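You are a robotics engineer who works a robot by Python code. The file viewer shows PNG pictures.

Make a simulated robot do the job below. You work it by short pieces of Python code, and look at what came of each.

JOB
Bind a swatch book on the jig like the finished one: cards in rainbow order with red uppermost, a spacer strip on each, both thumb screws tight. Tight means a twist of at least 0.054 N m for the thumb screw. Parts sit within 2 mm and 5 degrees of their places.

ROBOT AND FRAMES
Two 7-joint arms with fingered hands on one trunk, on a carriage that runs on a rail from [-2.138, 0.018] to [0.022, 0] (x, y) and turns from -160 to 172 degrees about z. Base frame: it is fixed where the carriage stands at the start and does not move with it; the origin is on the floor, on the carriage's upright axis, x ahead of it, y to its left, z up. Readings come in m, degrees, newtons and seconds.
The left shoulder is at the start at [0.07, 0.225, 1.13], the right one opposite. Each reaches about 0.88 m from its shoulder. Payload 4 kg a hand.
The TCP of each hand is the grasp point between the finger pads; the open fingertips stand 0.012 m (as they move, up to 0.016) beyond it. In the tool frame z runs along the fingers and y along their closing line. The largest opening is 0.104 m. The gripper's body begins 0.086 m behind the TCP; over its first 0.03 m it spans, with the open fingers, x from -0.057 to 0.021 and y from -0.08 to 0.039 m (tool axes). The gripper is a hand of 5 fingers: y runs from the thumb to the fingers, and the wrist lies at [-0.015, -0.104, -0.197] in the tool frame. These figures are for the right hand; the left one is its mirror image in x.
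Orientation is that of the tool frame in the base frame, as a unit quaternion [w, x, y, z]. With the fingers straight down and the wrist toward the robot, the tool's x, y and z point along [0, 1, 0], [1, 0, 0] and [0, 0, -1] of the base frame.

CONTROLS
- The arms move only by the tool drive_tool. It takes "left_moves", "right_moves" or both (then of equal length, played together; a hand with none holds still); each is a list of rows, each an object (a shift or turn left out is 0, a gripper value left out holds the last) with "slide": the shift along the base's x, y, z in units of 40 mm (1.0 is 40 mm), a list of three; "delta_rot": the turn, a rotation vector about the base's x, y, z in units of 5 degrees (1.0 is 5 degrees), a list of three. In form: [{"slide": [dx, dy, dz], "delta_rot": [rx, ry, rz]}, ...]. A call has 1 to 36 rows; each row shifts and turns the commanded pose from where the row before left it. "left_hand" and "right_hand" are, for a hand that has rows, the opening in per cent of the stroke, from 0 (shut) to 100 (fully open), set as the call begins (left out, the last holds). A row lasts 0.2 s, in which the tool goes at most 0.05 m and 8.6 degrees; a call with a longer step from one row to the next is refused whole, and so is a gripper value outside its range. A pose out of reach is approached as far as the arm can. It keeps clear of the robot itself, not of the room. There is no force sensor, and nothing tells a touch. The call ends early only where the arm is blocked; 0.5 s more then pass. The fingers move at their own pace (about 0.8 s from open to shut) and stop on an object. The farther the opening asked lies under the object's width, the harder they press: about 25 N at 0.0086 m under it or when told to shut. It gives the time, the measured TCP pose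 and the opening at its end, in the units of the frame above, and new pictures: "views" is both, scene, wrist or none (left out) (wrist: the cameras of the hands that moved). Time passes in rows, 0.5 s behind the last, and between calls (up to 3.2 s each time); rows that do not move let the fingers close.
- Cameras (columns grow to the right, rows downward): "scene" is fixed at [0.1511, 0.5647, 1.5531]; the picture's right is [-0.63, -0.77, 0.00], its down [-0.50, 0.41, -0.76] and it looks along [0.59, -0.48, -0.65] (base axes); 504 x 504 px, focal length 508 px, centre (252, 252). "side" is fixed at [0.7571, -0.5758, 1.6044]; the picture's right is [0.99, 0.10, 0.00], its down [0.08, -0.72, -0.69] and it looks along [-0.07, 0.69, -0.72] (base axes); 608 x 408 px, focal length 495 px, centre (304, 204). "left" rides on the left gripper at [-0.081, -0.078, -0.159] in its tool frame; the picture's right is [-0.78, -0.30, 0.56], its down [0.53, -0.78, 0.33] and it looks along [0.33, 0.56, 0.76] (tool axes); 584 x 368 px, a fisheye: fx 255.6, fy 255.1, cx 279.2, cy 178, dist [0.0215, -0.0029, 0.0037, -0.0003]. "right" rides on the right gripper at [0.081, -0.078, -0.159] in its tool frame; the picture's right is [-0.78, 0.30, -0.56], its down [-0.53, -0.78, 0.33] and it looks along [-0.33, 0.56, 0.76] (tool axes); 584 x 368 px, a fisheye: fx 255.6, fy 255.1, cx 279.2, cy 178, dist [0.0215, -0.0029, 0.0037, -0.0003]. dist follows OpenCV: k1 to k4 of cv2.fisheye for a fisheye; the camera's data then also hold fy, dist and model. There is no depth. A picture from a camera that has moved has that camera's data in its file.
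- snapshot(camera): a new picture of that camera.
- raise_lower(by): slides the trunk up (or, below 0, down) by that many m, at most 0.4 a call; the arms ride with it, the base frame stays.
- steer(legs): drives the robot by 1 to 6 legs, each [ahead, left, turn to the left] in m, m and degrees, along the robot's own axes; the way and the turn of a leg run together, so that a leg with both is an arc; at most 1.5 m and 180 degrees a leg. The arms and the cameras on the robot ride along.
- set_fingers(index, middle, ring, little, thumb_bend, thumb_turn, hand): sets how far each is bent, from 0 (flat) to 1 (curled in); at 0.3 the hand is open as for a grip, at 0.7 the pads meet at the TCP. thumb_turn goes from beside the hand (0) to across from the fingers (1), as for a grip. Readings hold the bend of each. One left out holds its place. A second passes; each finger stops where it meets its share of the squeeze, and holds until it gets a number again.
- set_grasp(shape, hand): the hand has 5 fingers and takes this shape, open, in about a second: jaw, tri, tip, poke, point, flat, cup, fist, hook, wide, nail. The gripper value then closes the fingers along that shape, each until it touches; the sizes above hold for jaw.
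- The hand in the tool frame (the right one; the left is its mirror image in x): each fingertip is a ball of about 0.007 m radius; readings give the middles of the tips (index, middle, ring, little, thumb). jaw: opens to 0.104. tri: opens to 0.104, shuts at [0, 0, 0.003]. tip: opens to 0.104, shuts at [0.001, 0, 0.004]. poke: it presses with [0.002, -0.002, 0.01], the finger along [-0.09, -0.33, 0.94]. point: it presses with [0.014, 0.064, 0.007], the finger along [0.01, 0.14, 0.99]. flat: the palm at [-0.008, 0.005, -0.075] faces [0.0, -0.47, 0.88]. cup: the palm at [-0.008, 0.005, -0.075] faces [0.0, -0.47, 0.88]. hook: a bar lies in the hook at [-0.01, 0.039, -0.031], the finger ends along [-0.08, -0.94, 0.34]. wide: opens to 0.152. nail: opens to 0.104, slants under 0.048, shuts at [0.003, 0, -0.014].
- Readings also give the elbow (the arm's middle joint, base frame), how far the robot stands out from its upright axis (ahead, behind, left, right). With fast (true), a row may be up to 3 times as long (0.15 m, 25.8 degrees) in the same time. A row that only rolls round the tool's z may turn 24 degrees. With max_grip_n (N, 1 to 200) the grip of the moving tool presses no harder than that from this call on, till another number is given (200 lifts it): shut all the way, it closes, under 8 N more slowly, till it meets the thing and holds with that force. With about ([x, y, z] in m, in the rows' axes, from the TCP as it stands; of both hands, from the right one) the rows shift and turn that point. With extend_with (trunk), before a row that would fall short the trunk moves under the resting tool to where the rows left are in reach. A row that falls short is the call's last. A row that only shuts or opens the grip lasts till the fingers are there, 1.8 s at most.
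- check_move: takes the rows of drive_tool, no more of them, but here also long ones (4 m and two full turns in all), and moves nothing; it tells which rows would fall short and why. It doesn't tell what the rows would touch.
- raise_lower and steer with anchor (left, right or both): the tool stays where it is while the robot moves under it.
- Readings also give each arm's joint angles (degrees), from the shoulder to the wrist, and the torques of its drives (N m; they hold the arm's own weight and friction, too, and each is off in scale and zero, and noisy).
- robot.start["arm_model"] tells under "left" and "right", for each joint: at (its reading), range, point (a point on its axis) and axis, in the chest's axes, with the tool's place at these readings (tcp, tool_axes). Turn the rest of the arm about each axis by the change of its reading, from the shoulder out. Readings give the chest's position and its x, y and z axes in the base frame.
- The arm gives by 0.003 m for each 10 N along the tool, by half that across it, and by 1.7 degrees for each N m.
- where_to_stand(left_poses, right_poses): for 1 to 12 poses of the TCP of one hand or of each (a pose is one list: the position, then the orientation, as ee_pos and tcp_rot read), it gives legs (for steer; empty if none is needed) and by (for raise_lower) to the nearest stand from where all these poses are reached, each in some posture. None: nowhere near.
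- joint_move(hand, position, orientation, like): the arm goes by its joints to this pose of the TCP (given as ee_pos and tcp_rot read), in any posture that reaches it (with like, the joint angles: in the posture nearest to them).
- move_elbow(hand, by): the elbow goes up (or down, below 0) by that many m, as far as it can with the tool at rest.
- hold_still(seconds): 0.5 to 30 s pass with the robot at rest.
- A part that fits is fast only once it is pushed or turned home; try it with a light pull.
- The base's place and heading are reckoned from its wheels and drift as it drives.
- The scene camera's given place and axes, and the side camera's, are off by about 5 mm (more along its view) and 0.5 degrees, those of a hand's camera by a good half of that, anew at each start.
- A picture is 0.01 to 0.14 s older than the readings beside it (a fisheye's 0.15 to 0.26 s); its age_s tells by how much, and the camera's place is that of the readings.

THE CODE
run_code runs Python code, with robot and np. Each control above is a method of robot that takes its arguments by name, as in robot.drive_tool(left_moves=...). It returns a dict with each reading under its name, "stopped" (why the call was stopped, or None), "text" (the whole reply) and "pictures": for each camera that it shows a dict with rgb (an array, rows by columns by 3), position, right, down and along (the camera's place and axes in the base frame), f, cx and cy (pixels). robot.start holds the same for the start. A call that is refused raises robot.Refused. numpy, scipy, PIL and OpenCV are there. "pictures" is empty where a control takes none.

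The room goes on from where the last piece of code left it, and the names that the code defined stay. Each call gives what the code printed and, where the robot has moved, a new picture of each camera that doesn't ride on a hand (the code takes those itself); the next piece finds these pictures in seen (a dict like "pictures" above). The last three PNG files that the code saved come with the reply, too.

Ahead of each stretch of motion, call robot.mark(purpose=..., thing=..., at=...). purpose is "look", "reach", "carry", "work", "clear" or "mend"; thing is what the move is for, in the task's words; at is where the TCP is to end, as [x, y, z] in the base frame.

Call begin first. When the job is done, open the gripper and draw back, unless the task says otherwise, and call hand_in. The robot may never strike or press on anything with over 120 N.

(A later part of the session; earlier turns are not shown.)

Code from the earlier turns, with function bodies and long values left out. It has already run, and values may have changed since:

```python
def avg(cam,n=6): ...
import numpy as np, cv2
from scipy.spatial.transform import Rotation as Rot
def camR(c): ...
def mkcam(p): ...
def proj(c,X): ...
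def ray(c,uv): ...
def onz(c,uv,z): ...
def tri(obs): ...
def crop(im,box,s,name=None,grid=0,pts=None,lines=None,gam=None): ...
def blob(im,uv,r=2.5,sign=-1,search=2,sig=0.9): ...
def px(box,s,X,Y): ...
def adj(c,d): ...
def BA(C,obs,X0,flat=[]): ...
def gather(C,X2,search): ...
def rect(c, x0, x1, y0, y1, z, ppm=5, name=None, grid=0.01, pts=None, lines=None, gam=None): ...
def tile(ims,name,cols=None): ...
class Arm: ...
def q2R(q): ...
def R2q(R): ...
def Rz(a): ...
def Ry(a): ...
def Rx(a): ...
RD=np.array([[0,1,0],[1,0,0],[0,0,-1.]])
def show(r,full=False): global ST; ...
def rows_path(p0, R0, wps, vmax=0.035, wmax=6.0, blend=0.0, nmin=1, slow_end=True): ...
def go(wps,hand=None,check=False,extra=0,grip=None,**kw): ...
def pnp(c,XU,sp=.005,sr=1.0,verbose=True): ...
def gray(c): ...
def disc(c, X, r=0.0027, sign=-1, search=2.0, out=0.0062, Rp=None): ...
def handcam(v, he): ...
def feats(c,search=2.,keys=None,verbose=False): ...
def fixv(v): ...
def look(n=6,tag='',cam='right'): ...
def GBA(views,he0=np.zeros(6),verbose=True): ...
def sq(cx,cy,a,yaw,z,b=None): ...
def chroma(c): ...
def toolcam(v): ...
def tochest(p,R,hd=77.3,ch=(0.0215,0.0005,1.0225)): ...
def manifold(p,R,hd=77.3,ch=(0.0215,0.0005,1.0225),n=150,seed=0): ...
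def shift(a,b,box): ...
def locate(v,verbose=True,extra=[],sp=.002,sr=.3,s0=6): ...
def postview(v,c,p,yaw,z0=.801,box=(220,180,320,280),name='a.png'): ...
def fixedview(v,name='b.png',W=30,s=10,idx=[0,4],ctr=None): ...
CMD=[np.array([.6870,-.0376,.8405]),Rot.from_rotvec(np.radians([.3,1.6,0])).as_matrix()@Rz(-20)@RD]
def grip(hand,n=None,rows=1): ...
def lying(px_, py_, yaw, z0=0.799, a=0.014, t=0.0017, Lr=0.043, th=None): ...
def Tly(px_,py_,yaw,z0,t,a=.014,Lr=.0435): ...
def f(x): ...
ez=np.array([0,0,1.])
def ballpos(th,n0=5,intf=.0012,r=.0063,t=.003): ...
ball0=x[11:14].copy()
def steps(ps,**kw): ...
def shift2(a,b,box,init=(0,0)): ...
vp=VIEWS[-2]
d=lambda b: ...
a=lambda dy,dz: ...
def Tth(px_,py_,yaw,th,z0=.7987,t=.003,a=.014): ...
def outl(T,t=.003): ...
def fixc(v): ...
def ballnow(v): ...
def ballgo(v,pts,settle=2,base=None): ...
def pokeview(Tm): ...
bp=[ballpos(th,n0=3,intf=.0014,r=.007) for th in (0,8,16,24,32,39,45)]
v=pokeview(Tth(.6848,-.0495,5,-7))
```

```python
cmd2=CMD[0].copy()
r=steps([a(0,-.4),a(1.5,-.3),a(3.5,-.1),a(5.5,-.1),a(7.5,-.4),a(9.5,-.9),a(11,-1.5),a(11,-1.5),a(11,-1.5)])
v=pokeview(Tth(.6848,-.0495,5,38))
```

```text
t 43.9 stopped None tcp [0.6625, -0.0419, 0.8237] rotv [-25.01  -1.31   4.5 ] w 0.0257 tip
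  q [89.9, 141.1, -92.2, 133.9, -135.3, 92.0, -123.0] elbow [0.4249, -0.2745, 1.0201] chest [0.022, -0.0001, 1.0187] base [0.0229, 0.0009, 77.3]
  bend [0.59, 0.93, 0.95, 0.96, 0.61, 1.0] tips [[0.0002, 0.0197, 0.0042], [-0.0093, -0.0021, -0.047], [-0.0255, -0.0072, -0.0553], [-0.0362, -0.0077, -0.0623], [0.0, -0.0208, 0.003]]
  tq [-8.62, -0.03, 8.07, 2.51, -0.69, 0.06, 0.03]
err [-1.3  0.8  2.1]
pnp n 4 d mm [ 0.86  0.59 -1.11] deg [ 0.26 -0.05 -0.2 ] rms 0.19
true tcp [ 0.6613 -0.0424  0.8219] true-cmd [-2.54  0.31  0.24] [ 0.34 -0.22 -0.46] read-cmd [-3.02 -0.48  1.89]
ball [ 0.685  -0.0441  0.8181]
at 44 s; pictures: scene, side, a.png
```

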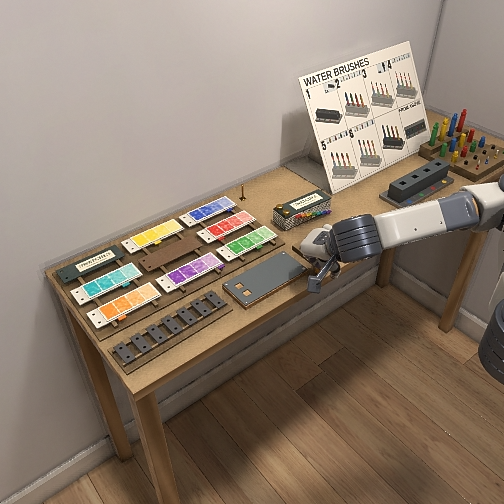

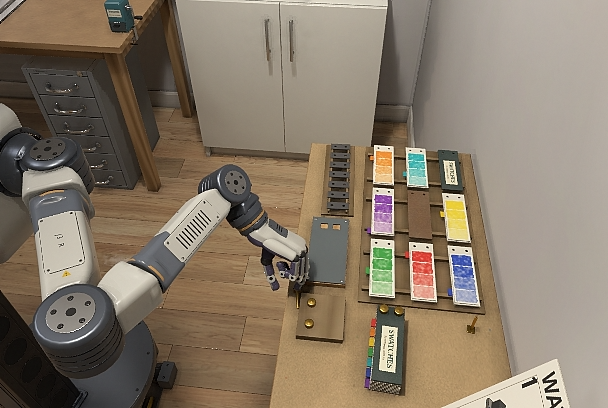

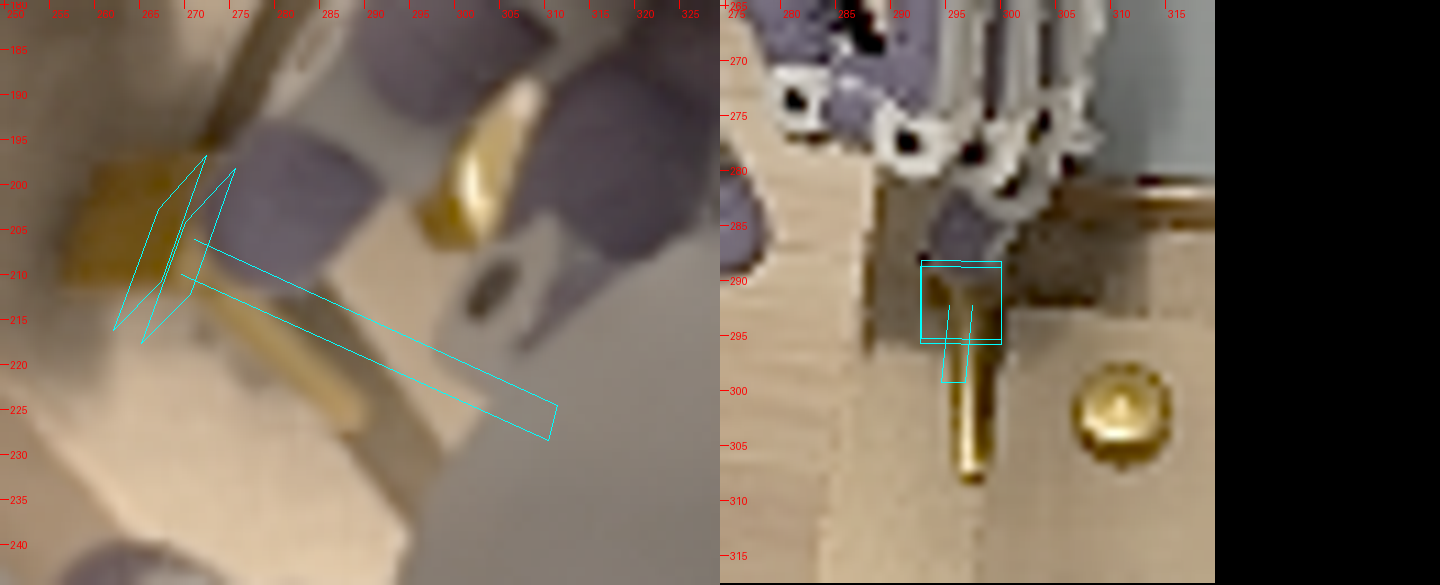

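```python
sd=look(8,cam='side')
Tm=Tth(.6846,-.0395,12,-1)
crop(v['rgb'],(250,188,305,235),18,'a.png',5,gam=.5,lines=[proj(fixc(v),l) for l in outl(Tm)])
crop(sd['rgb'],(284,278,312,314),24,'b.png',2,gam=.5,lines=[proj(sd,l) for l in outl(Tm)])
```

```text
at 44 s; pictures: a.png, b.png
```

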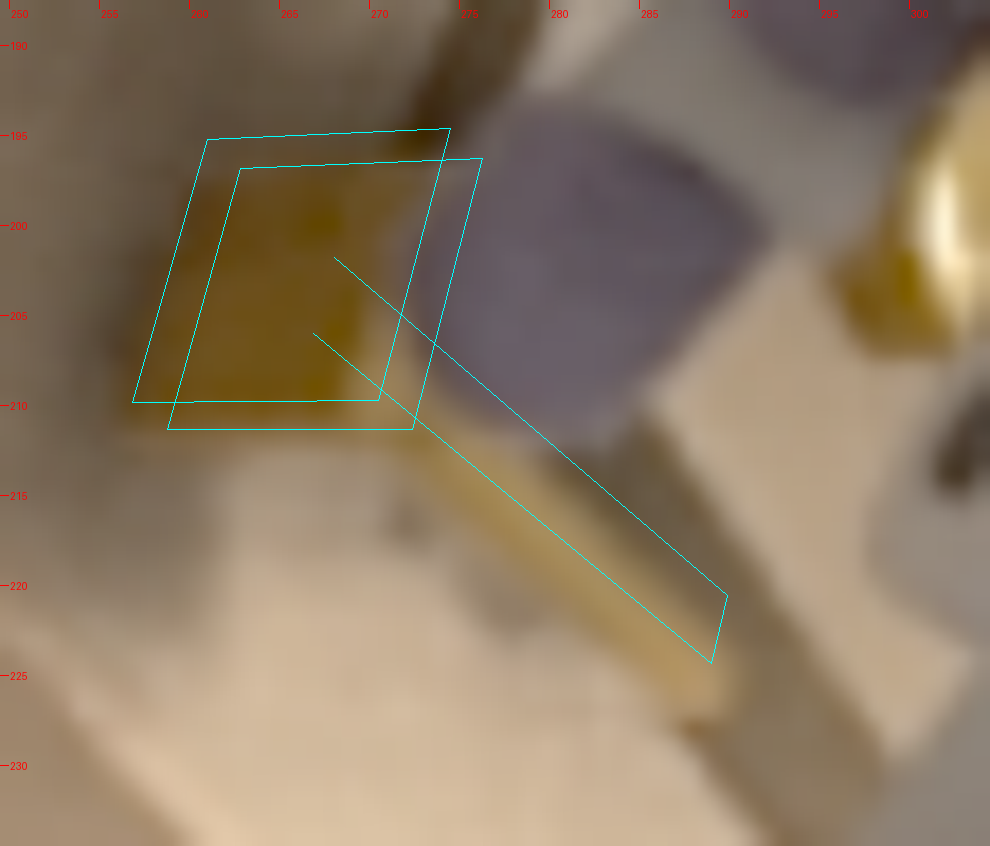

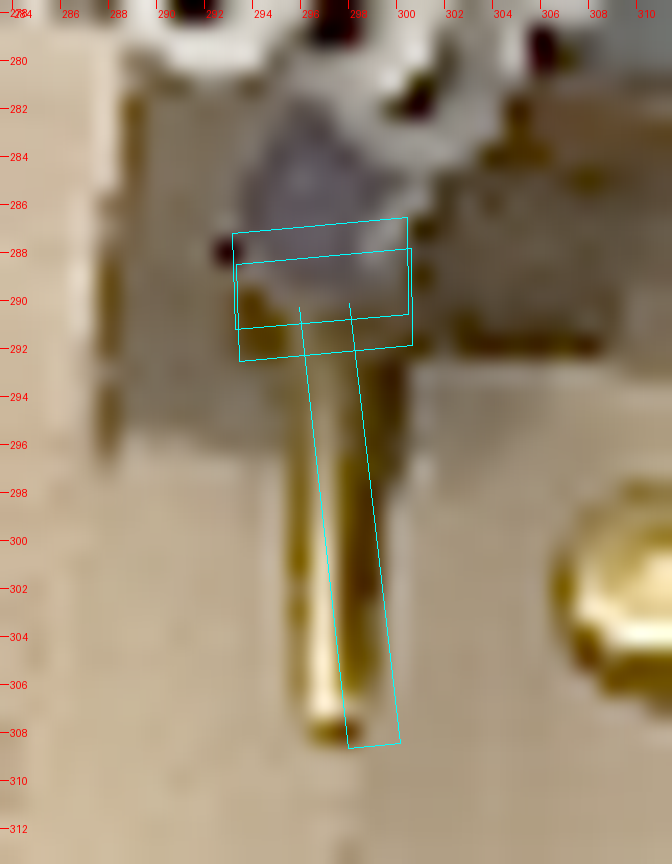

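```python
b=ballnow(v); free=b+[0,0,-.0008]
r=ballgo(v,[(.6846,-.0441,.8205),(.6846,-.0430,.8215),(.6846,-.0430,.8200),(.6846,-.0430,.8184)],base=free)
v=pokeview(Tth(.6843,-.0392,8,-7))
```

```text
t 45.2 stopped None tcp [0.6615, -0.04, 0.8256] rotv [-24.91  -1.55   4.57] w 0.0264 tip
  q [89.5, 140.9, -91.9, 134.1, -135.2, 92.1, -122.6] elbow [0.4251, -0.2754, 1.02] chest [0.0196, 0.0006, 1.0181] base [0.0229, 0.0009, 77.3]
  bend [0.6, 0.93, 0.95, 0.96, 0.6, 1.0] tips [[0.0002, 0.0197, 0.0042], [-0.0093, -0.0021, -0.047], [-0.0255, -0.0072, -0.0553], [-0.0362, -0.0077, -0.0623], [0.0, -0.0208, 0.003]]
  tq [-8.53, 0.11, 7.18, 2.84, -0.28, 0.16, 0.08]
err [-1.9  1.7  2.8]
pnp n 4 d mm [-0.78  1.03 -1.32] deg [ 0.22 -0.05 -0.16] rms 0.16
true tcp [ 0.6604 -0.0405  0.8236] true-cmd [-3.03  1.13  0.87] [ 0.4  -0.48 -0.47] read-cmd [-1.96 -0.07  2.64]
ball [ 0.6841 -0.0422  0.8198]
at 45 s; pictures: scene, side, a.png
```

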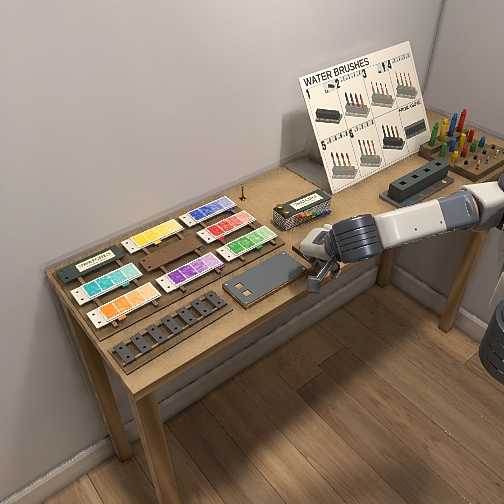

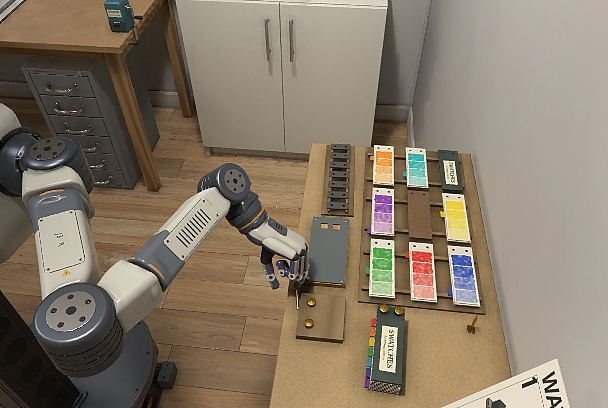

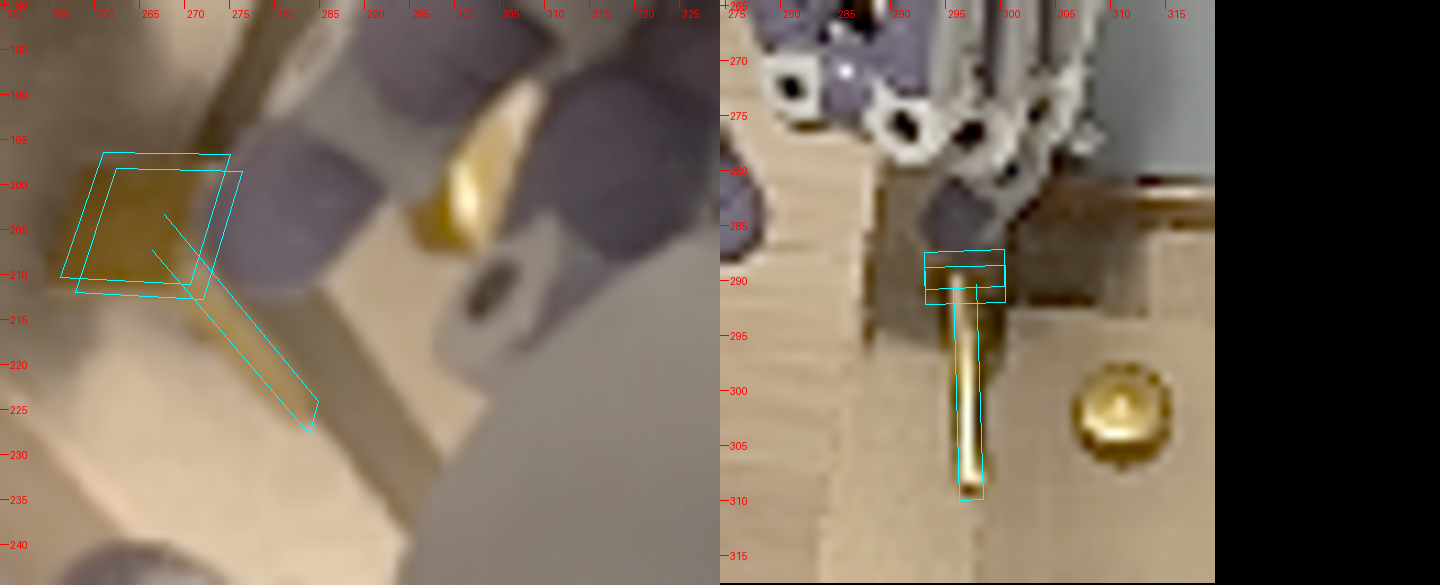

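```python
cmd2=CMD[0].copy(); ey=Rz(8)@[0,1,0]
r=steps([a(1,.2),a(3,.4),a(5,.4),a(7,.1),a(9,-.5),a(9,-.5),a(9,-.5)])
v=pokeview(Tth(.6840,-.0380,8,30))
```

```text
t 46.7 stopped None tcp [0.6609, -0.032, 0.8234] rotv [-24.75  -1.55   4.74] w 0.0254 tip
  q [90.1, 139.3, -92.0, 134.3, -135.1, 93.6, -121.7] elbow [0.4357, -0.2697, 1.0164] chest [0.0197, -0.0, 1.0181] base [0.0229, 0.0009, 77.3]
  bend [0.6, 0.93, 0.95, 0.96, 0.6, 1.0] tips [[0.0002, 0.0197, 0.0042], [-0.0093, -0.0021, -0.047], [-0.0255, -0.0072, -0.0553], [-0.0362, -0.0077, -0.0623], [0.0, -0.0208, 0.003]]
  tq [-8.17, 0.05, 7.94, 1.45, -0.82, 0.27, 0.04]
err [-1.3  0.7  1.1]
pnp n 5 d mm [-1.26 -0.34 -0.84] deg [ 0.27 -0.1  -0.05] rms 0.21
true tcp [ 0.6596 -0.0326  0.823 ] true-cmd [-2.6   0.17  0.71] [ 0.44 -0.39 -0.21] read-cmd [-1.41  0.07  2.01]
ball [ 0.6833 -0.0342  0.8192]
at 47 s; pictures: scene, side, a.png
```

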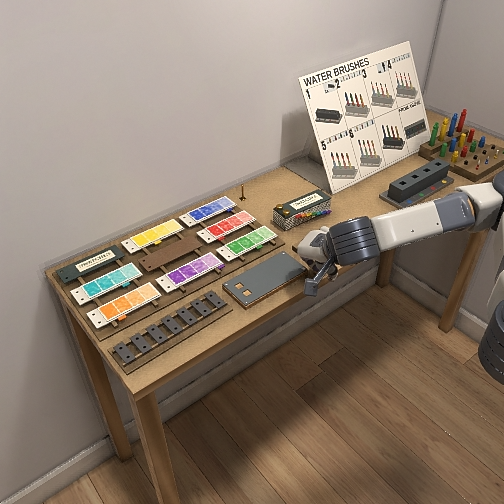

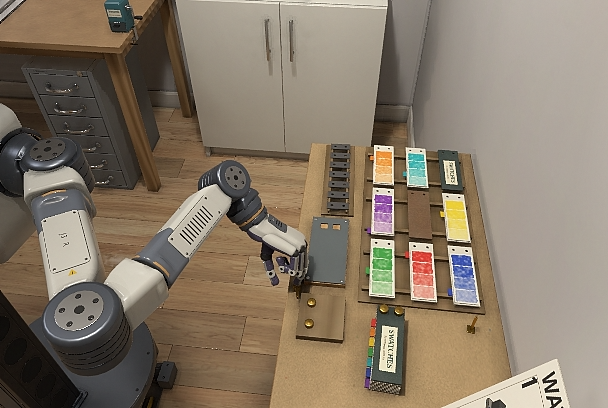

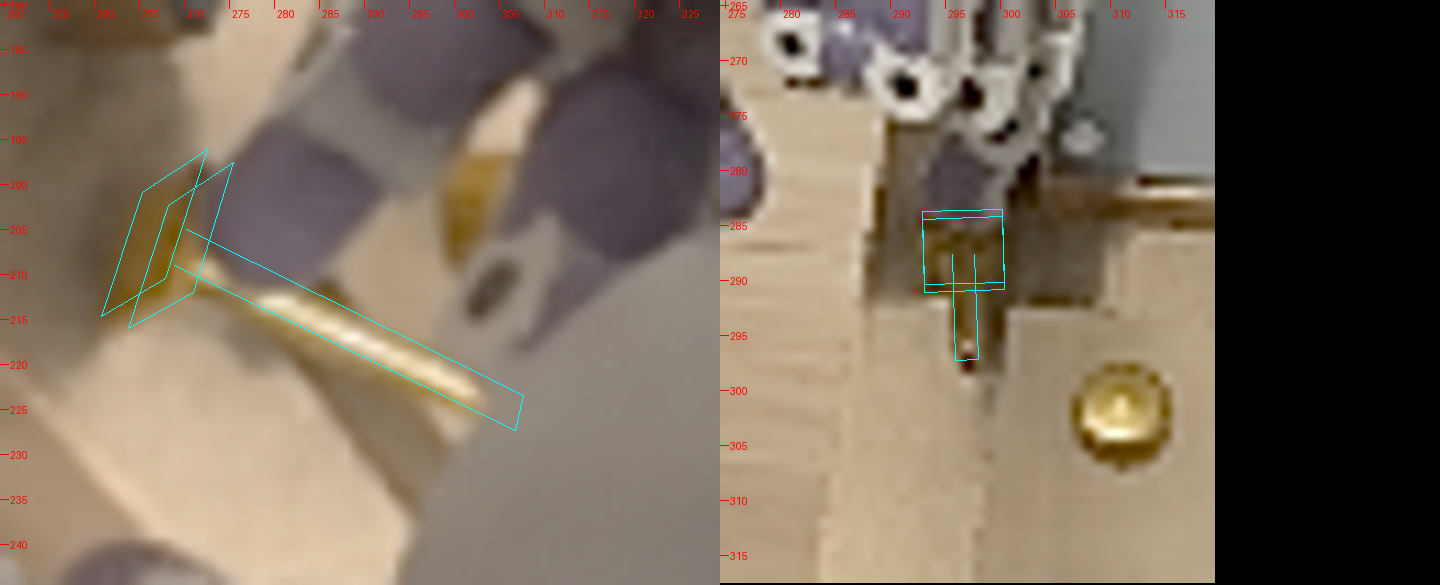

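```python
cmd2=CMD[0].copy()
r=steps([a(1,-.2),a(1.8,-.7),a(2.4,-1.4),a(2.8,-2.2),a(3.1,-3.0),a(3.3,-3.8),a(3.3,-3.8),a(3.3,-3.8)])
v=pokeview(Tth(.6843,-.0405,8,60))
```

```text
t 48.4 stopped None tcp [0.661, -0.0309, 0.8202] rotv [-25.01  -1.31   4.66] w 0.0247 tip
  q [89.9, 138.7, -92.8, 134.1, -135.4, 93.6, -120.9] elbow [0.4374, -0.2687, 1.0183] chest [0.0201, -0.0002, 1.0181] base [0.0229, 0.0009, 77.3]
  bend [0.59, 0.93, 0.95, 0.96, 0.6, 1.0] tips [[0.0002, 0.0197, 0.0042], [-0.0093, -0.0021, -0.047], [-0.0255, -0.0072, -0.0553], [-0.0362, -0.0077, -0.0623], [0.0, -0.0208, 0.003]]
  tq [-7.96, -0.03, 8.81, 1.87, -1.05, 0.25, 0.08]
err [-0.7 -1.4  1.7]
pnp n 5 d mm [-1.59  0.54 -2.21] deg [ 0.24 -0.01 -0.07] rms 0.15
true tcp [ 0.6597 -0.0291  0.8183] true-cmd [-2.    0.41 -0.21] [ 0.5  -0.13 -0.38] read-cmd [-0.26 -0.49  2.55]
ball [ 0.6834 -0.0307  0.8145]
at 48 s; pictures: scene, side, a.png
```

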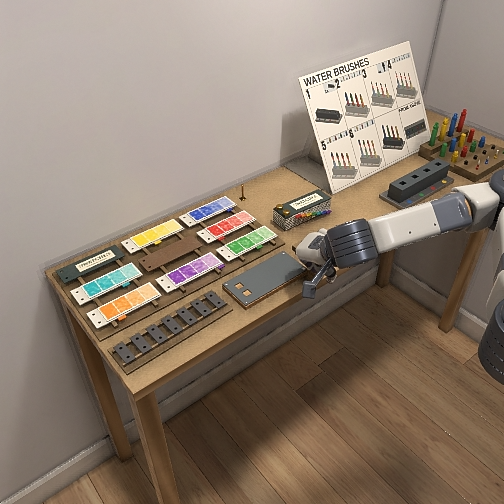

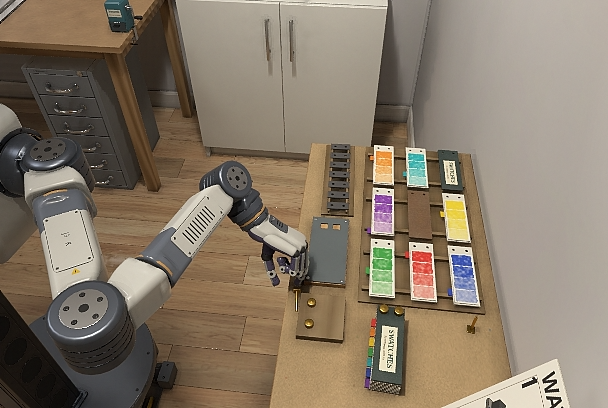

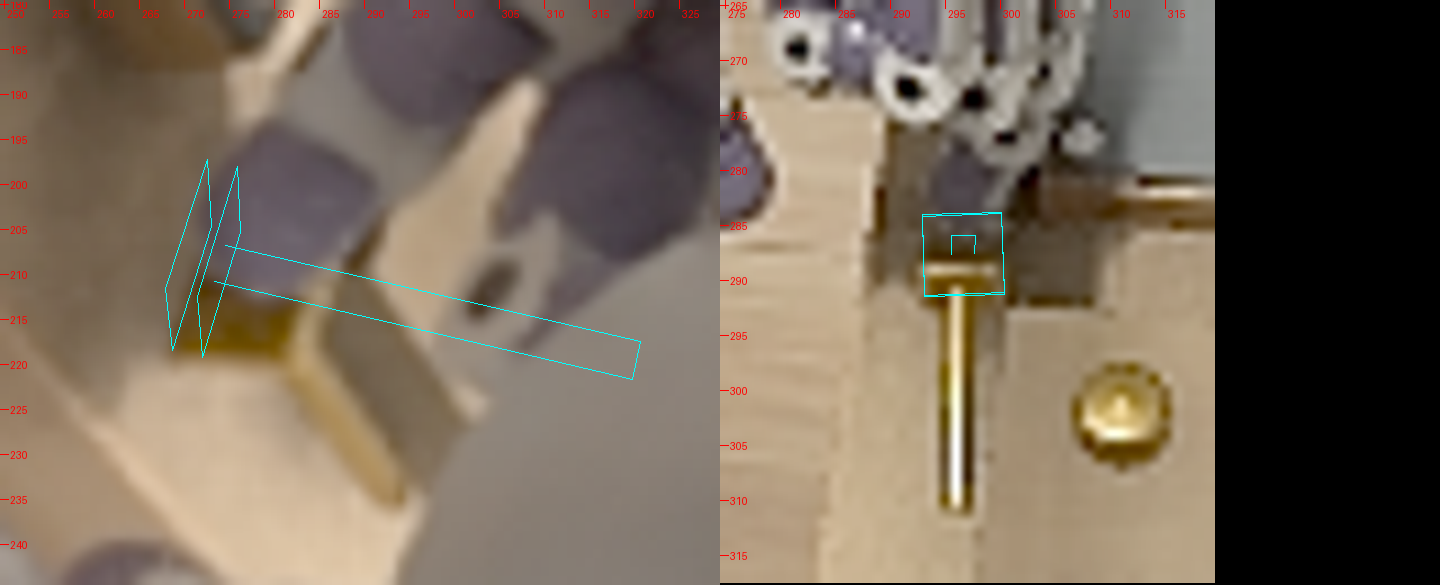

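```python
BALL_V=vp['Rtrue'].T@(ball0-vp['ptrue']); BALL_R=np.array([0,.020,.0042]); print(BALL_V)
def ballnow(v): return v['ptrue']+v['Rtrue']@BALL_V
def steps(ps,Rs=None,**kw):
    rows=[]; p=CMD[0].copy(); R=CMD[1]
    for i,q in enumerate(ps):
        Rn=R if Rs is None else Rs[i]
        rows.append({'slide':[float(a) for a in (np.array(q)-p)/.04],'delta_rot':[float(a) for a in np.degrees(Rot.from_matrix(Rn@R.T).as_rotvec())/5]}); p=np.array(q); R=Rn
    r=robot.drive_tool(right_moves=rows,**kw); CMD[0]=p; CMD[1]=R; show(r); print('err',((np.array(r['right_ee_pos'])-p)*1000).round(1)); return r
def Rroll(ro): return Rz(5)@Rx(ro)@RD
def ballrel(ds,rolls,settle=2):
    b0=CMD[0]+CMD[1]@BALL_R; ds=list(ds)+[ds[-1]]*settle; rolls=list(rolls)+[rolls[-1]]*settle
    return steps([b0+np.array(d)-Rroll(ro)@BALL_R for d,ro in zip(ds,rolls)],[Rroll(ro) for ro in rolls])
sd=look(6,cam='side'); Tm=Tth(.6835,-.0405,5,-7)
tile([crop(v['rgb'],(255,195,305,242),14,grid=5,gam=.5,lines=[proj(fixc(v),l) for l in outl(Tm)]),crop(sd['rgb'],(284,278,312,314),18,grid=2,gam=.5,lines=[proj(sd,l) for l in outl(Tm)])],'a.png')
print(ballnow(v))
```

```text
[-0.00164073  0.02348888  0.00502035]
[ 0.68342883 -0.03074025  0.81443565]
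at 48 s; pictures: a.png
```

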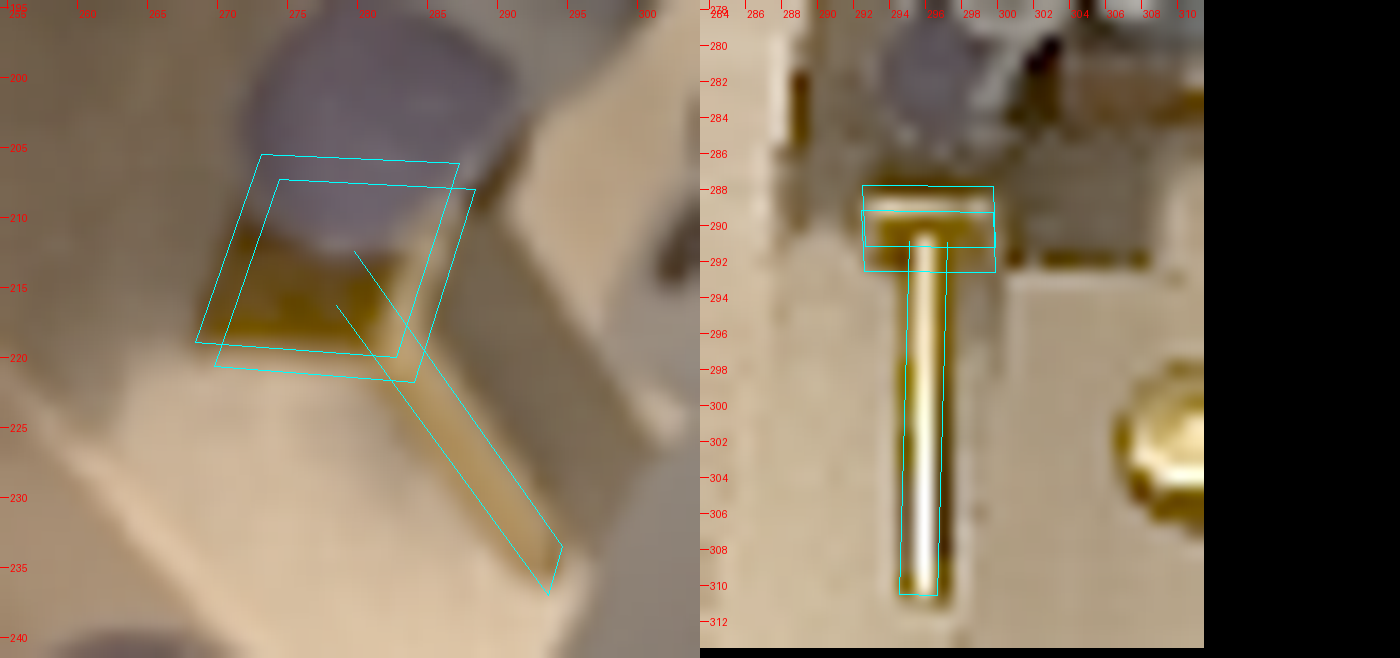

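```python
b=ballnow(v); tg=[(.6835,-.032,.8185),(.6838,-.037,.823),(.6841,-.043,.8245),(.6842,-.0447,.823),(.6842,-.0447,.8205),(.6842,-.0447,.8182)]
r=ballrel([np.array(t)-b for t in tg],[-26.5,-29,-32,-33,-33,-33])
v=pokeview(Tth(.6837,-.0407,5,-7))
```

```text
t 50.1 stopped None tcp [0.6603, -0.0427, 0.8255] rotv [-32.62  -1.73   4.44] w 0.025 tip
  q [83.0, 136.1, -92.7, 134.2, -137.5, 95.8, -119.0] elbow [0.451, -0.2583, 1.05] chest [0.0203, -0.0003, 1.0217] base [0.0229, 0.0009, 77.3]
  bend [0.59, 0.93, 0.95, 0.96, 0.6, 1.0] tips [[0.0002, 0.0197, 0.0042], [-0.0093, -0.0021, -0.047], [-0.0255, -0.0072, -0.0553], [-0.0362, -0.0077, -0.0623], [0.0, -0.0208, 0.003]]
  tq [-7.97, 1.66, 6.75, 2.38, -0.24, 0.21, 0.05]
err [-2.1  0.2  3.6]
pnp n 3 d mm [-0.28  0.53 -0.58] deg [ 0.26 -0.15 -0.1 ] rms 0.19
true tcp [ 0.6601 -0.0421  0.8231] true-cmd [-2.35  0.86  1.12] [ 0.66 -0.24 -0.38] read-cmd [-2.04  0.08  2.12]
ball [ 0.6838 -0.0442  0.8198]
at 50 s; pictures: scene, side, a.png
```

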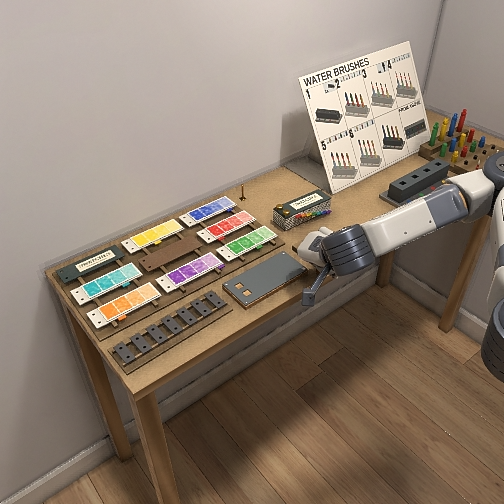

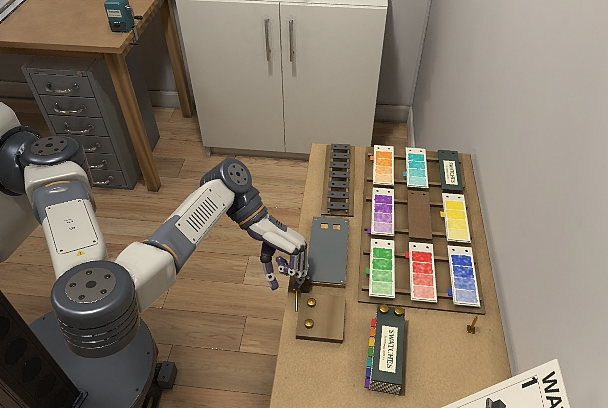

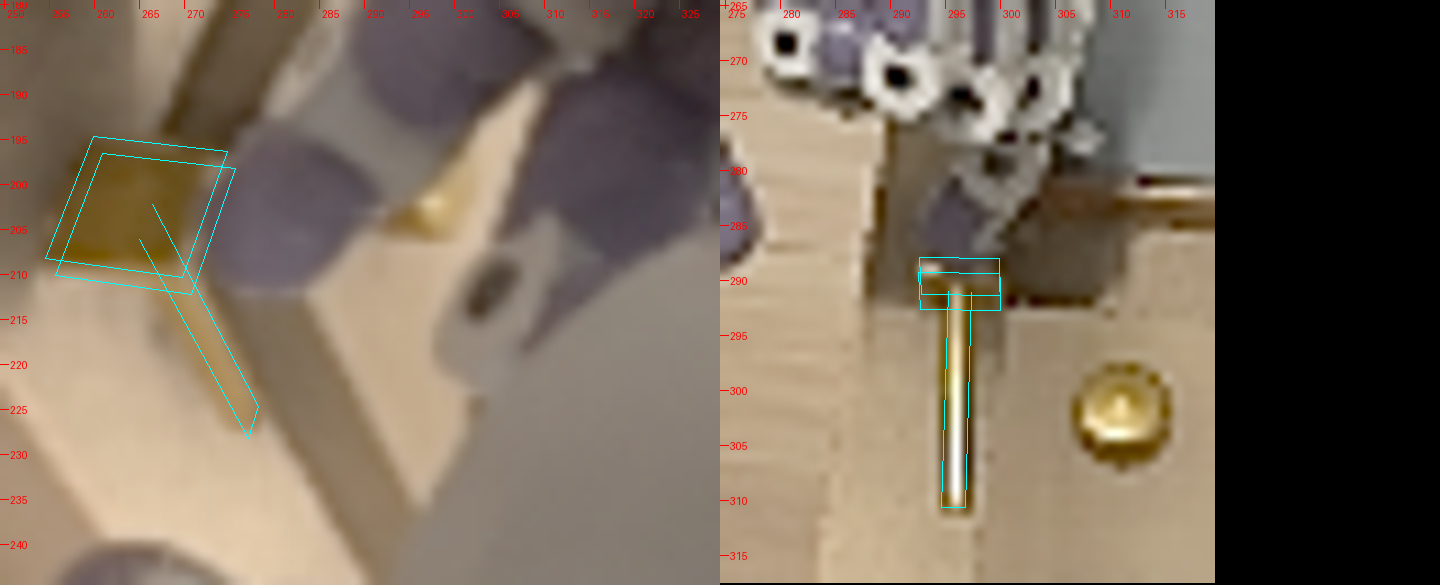

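```python
ey=Rz(5)@[0,1,0]; D_=lambda dy,dz: ey*dy/1000+ez*dz/1000
ds=[D_(1,.1),D_(3,.3),D_(5,.3),D_(6.5,.2),D_(6.5,.2)]; ro=[-33]*5
for f_ in np.array([.04,.12,.22,.34,.46,.58,.70,.82,.92,.98,1]):
    ds.append(D_(6.5-2.5*f_,.2+.3*f_)); ro.append(-33+27*f_)
r=ballrel(ds,ro)
v=pokeview(Tth(.6837,-.0407,5,22))
```

```text
t 53.0 stopped None tcp [0.6603, -0.0361, 0.8251] rotv [-13.98  -0.49   4.71] w 0.026 tip
  q [97.2, 146.6, -91.1, 133.1, -130.3, 86.7, -126.5] elbow [0.3944, -0.2856, 0.9855] chest [0.0206, 0.0008, 1.0199] base [0.0229, 0.0009, 77.3]
  bend [0.59, 0.93, 0.95, 0.96, 0.6, 1.0] tips [[0.0002, 0.0197, 0.0042], [-0.0093, -0.0021, -0.047], [-0.0255, -0.0072, -0.0553], [-0.0362, -0.0077, -0.0623], [0.0, -0.0208, 0.003]]
  tq [-10.69, 0.07, 6.71, 1.72, -0.58, 0.24, -0.08]
err [-2.   4.7  2. ]
pnp n 5 d mm [-0.12 -0.02 -2.09] deg [ 0.1 -0.1  0.1] rms 0.22
true tcp [ 0.6598 -0.0369  0.8233] true-cmd [-2.42  3.9   0.16] [-7.77 -0.49 -0.26] read-cmd [-2.72  3.54  2.3 ]
ball [ 0.6835 -0.0377  0.8187]
at 53 s; pictures: scene, side, a.png
```

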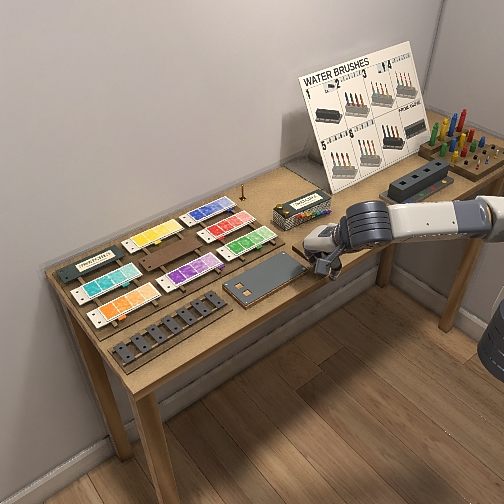

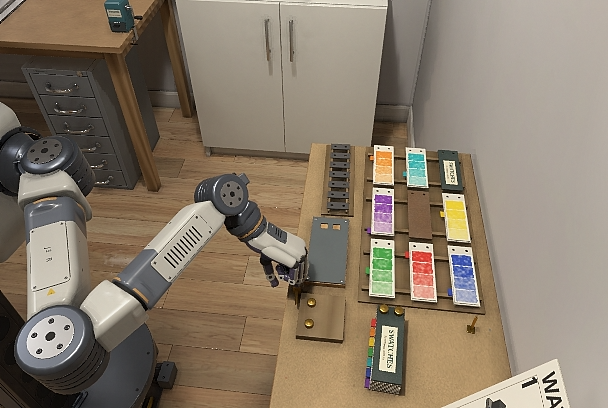

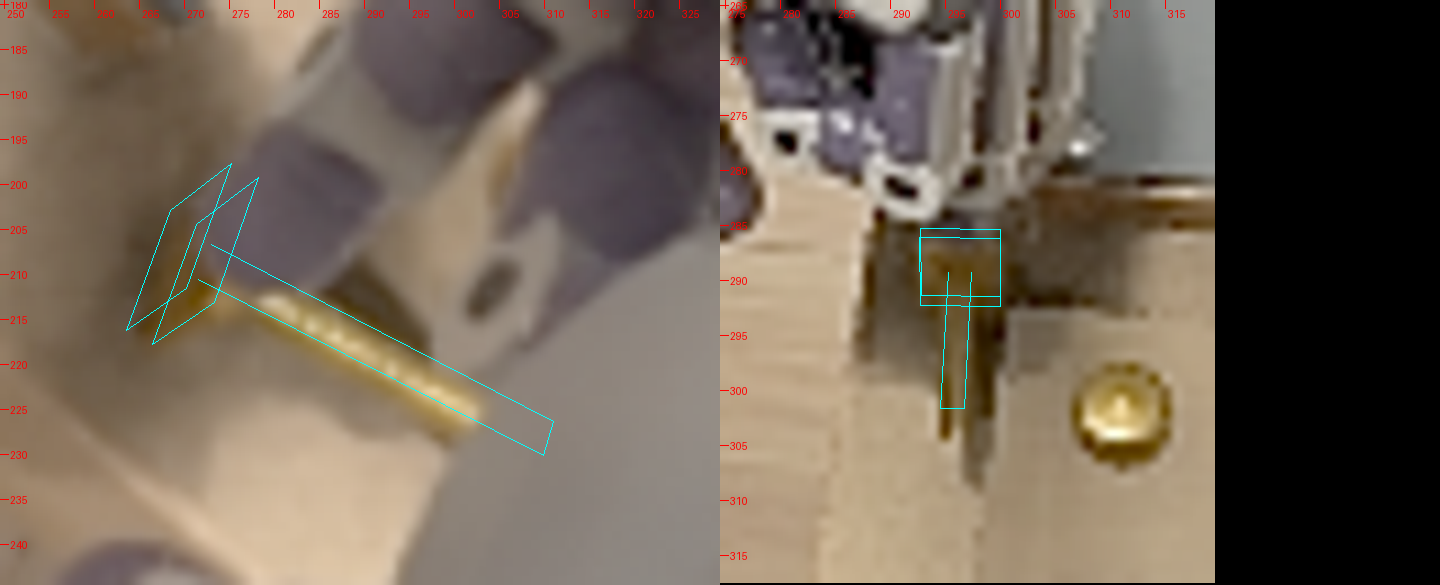

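```python
rr=robot.check_move(right_moves=[{'slide':[0,0,0]}]); print(rr['text']); print(rr.keys())
print('by my cmd',(CMD[0]+np.array(ST['right_fingertips'])@CMD[1].T).round(4)); print('by reading',(np.array(ST['right_ee_pos'])+np.array(ST['right_fingertips'])@q2R(ST['right_tcp_rot']).T).round(4))
sd=look(8,cam='side'); Tm=Tth(.6835,-.0430,2,18)
tile([crop(v['rgb'],(255,192,310,237),13,grid=5,gam=.5,lines=[proj(fixc(v),l) for l in outl(Tm)]),crop(sd['rgb'],(284,278,312,314),18,grid=2,gam=.5,lines=[proj(sd,l) for l in outl(Tm)])],'a.png')
```

```text
every row is in reach
right fingertips at the last pose, as now bent (base frame): [[0.68, -0.037, 0.819], [0.657, -0.036, 0.871], [0.654, -0.049, 0.883], [0.654, -0.058, 0.892], [0.639, -0.04, 0.821]]
dict_keys(['stopped', 'text', 'every row is in reach', 'right fingertips at the last pose, as now bent (base frame)', 'pictures'])
by my cmd [[ 0.6819 -0.0393  0.8189]
 [ 0.6605 -0.0453  0.8708]
 [ 0.6568 -0.0609  0.8808]
 [ 0.6572 -0.0708  0.8888]
 [ 0.6416 -0.0429  0.8201]]
by reading [[ 0.68   -0.0353  0.8209]
 [ 0.6581 -0.0339  0.873 ]
 [ 0.6542 -0.048   0.8849]
 [ 0.6544 -0.0567  0.8943]
 [ 0.6396 -0.0385  0.8222]]
at 53 s; pictures: scene, side, a.png
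```

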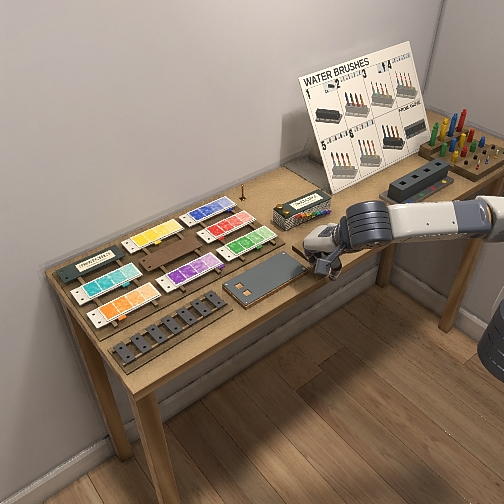

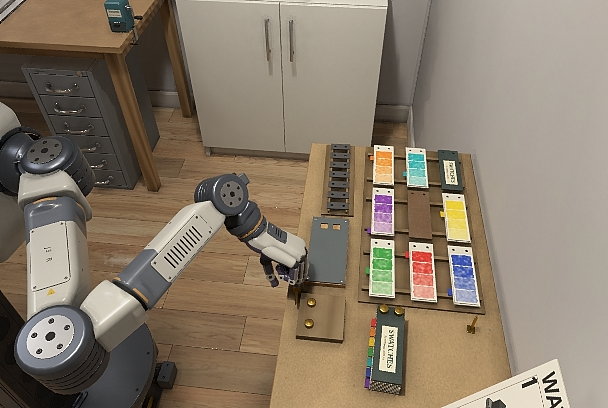

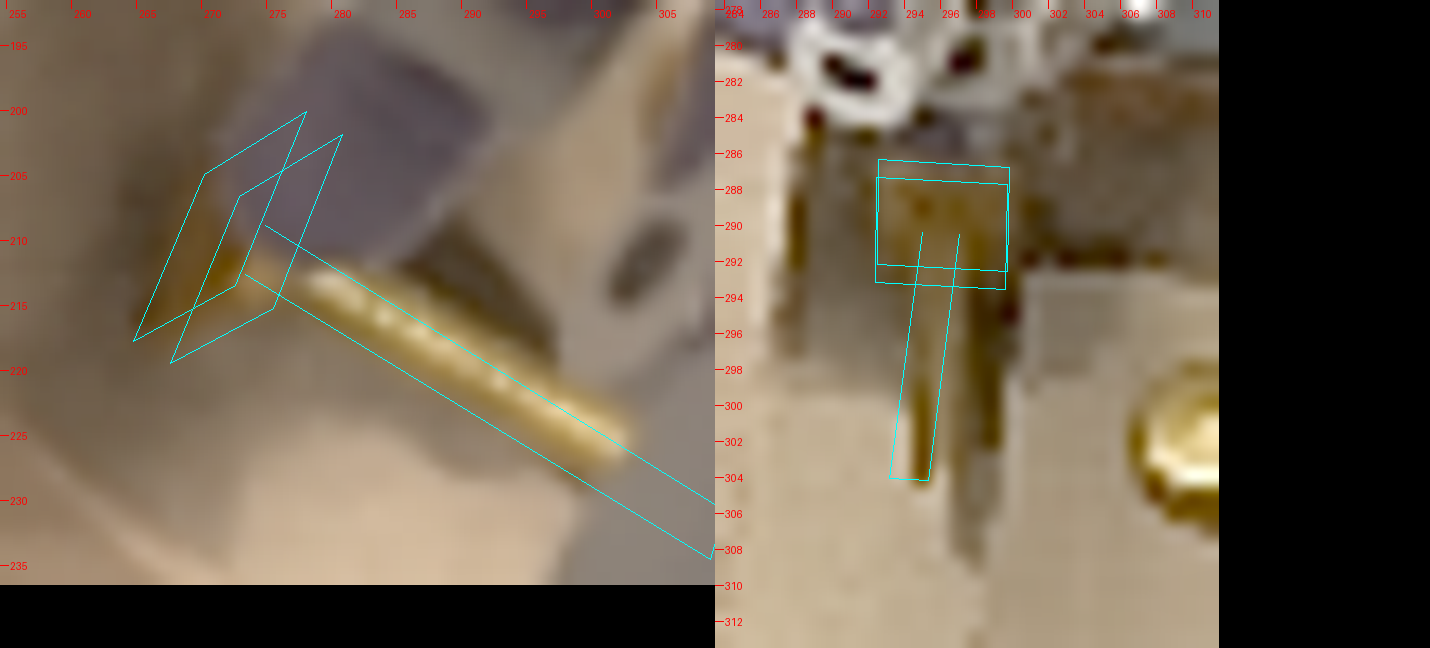

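```python
def sync():
    rr=robot.check_move(right_moves=[{'slide':[0,0,0]}]); W=np.array(rr['right fingertips at the last pose, as now bent (base frame)']); Tp=np.array(ST['right_fingertips']); R0=q2R(ST['right_tcp_rot'])
    p=(W-Tp@R0.T).mean(0); print('cmd by check',p.round(4),'mine',CMD[0].round(4)); return p,R0
p_,R_=sync(); CMD[0]=p_; CMD[1]=R_
b=ballnow(v)-[0,0,.0015]
tg=[(.6835,-.039,.8177),(.6836,-.0415,.8182),(.6837,-.044,.8188),(.6838,-.0465,.8205),(.684,-.050,.8225),(.6842,-.055,.8220),(.6843,-.0575,.8195),(.6843,-.0575,.8172)]
ro=[-15,-17,-19,-21,-23,-24.5,-25,-25]
r=ballrel([np.array(t)-b for t in tg],ro)
v=pokeview(Tth(.6835,-.0430,4,-7))
```

```text
cmd by check [ 0.6598 -0.0376  0.8232] mine [ 0.6623 -0.0408  0.8231]
t 55.0 stopped None tcp [0.6622, -0.0578, 0.8234] rotv [-24.66  -0.82   4.49] w 0.026 tip
  q [92.0, 144.1, -91.9, 133.9, -134.9, 91.6, -126.7] elbow [0.4099, -0.2831, 1.0083] chest [0.0203, -0.0004, 1.0166] base [0.0229, 0.0009, 77.3]
  bend [0.59, 0.93, 0.95, 0.96, 0.6, 1.0] tips [[0.0002, 0.0197, 0.0042], [-0.0093, -0.0021, -0.047], [-0.0255, -0.0072, -0.0553], [-0.0362, -0.0077, -0.0623], [0.0, -0.0208, 0.003]]
  tq [-9.1, 0.04, 8.96, 2.06, -1.0, 0.19, 0.03]
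err [ 1.6 -1.1  0.5]
pnp n 2 d mm [-1.42  0.54 -1.8 ] deg [ 0.08  0.12 -0.03] rms 0.18
true tcp [ 0.6594 -0.0567  0.8218] true-cmd [-1.19  0.02 -1.1 ] [ 0.61  0.44 -0.41] read-cmd [ 0.54 -0.63  1.08]
ball [ 0.6831 -0.0584  0.8178]
at 55 s; pictures: scene, side, a.png
```

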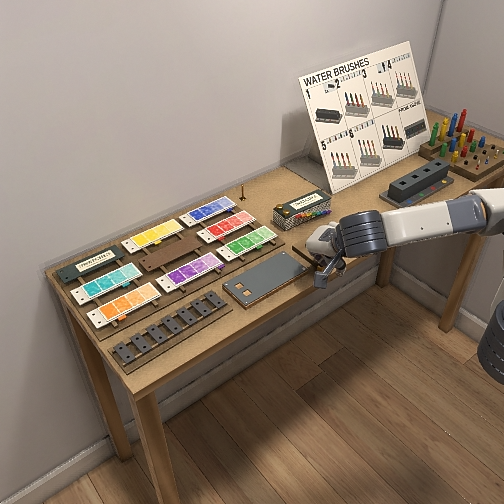

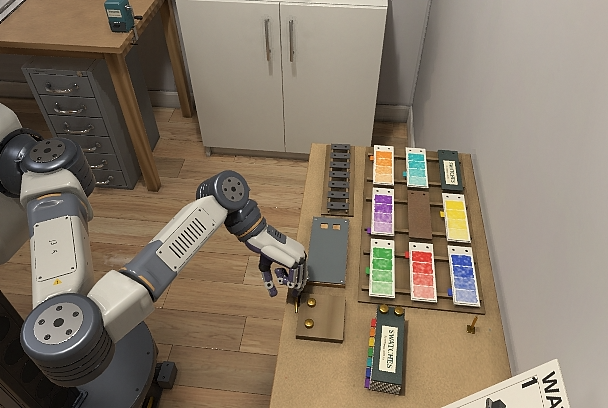

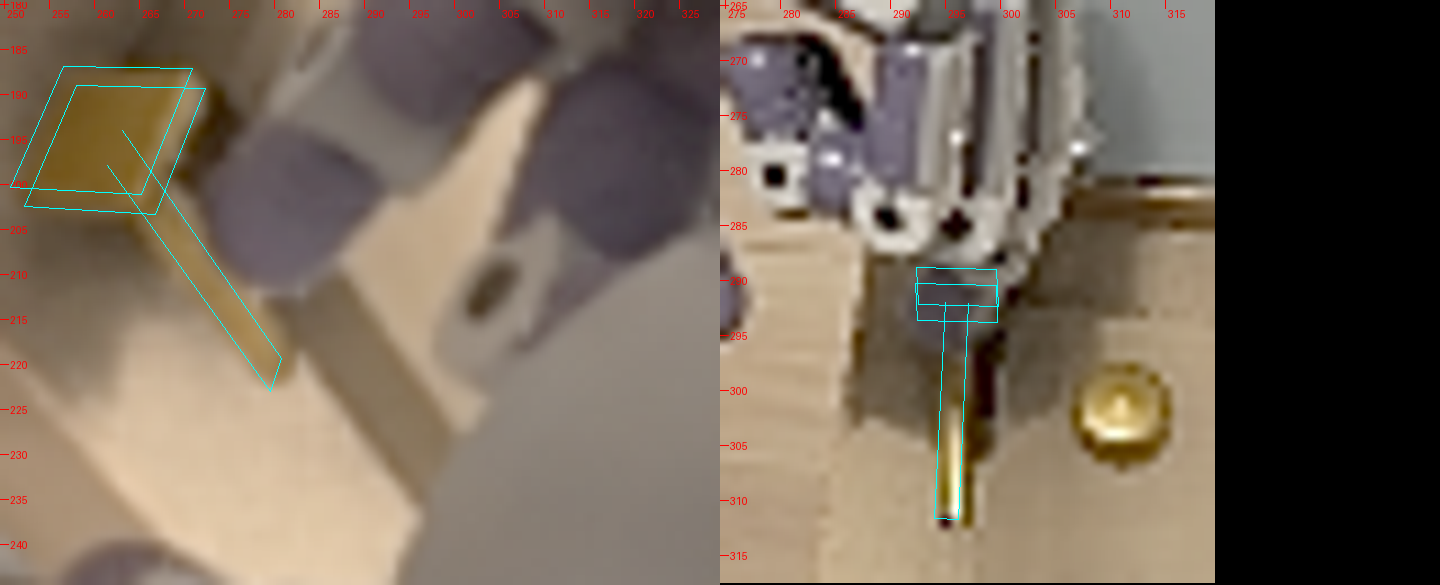

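```python
b=ballnow(v)
tg=[(.6838,-.056,.8166),(.6838,-.053,.8164),(.6837,-.049,.8164),(.6836,-.043,.8164),(.6834,-.036,.8164),(.6832,-.029,.8164),(.6830,-.023,.8164),(.6829,-.0195,.8164),(.6829,-.0186,.8164),(.6829,-.0195,.818),(.683,-.022,.826),(.686,-.026,.840),(.692,-.030,.853),(.696,-.032,.860)]
ro=[-25]*11+[-22,-17,-14]
r=ballrel([np.array(t)-b for t in tg],ro)
v=look(6,'dragged'); sd=look(4,cam='side'); sc=look(4,cam='scene'); c=locate(v)
Tm=Tth(.6828,-.008,4,-7)
tile([crop(v['rgb'],(190,180,300,270),6,grid=10,gam=.5,lines=[proj(c,l) for l in outl(Tm)]),crop(sd['rgb'],(275,260,320,310),11,grid=5,gam=.6,lines=[proj(sd,l) for l in outl(Tm)])],'a.png')
```

```text
t 58.3 stopped None tcp [0.6739, -0.0312, 0.8649] rotv [-13.9   -0.08   5.2 ] w 0.0259 tip
  q [98.4, 143.2, -83.4, 130.0, -125.2, 92.2, -130.9] elbow [0.4115, -0.2795, 0.988] chest [0.0216, 0.0005, 1.0221] base [0.0229, 0.0009, 77.3]
  bend [0.59, 0.93, 0.95, 0.96, 0.6, 1.0] tips [[0.0002, 0.0197, 0.0042], [-0.0093, -0.0021, -0.047], [-0.0255, -0.0072, -0.0553], [-0.0362, -0.0077, -0.0623], [0.0, -0.0208, 0.003]]
  tq [-8.59, -0.71, 9.31, 2.59, -1.08, -0.05, 0.0]
err [ 0.3 -0.1 -0.5]
pnp n 11 d mm [-0.63  1.66 -1.75] deg [-0.16 -0.2  -0.2 ] rms 0.11
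true tcp [ 0.6729 -0.0317  0.8632] true-cmd [-0.72 -0.55 -2.25] [ 0.05  0.39 -0.15] read-cmd [-0.17 -1.53 -1.11]
at 58 s; pictures: scene, side, a.png
```

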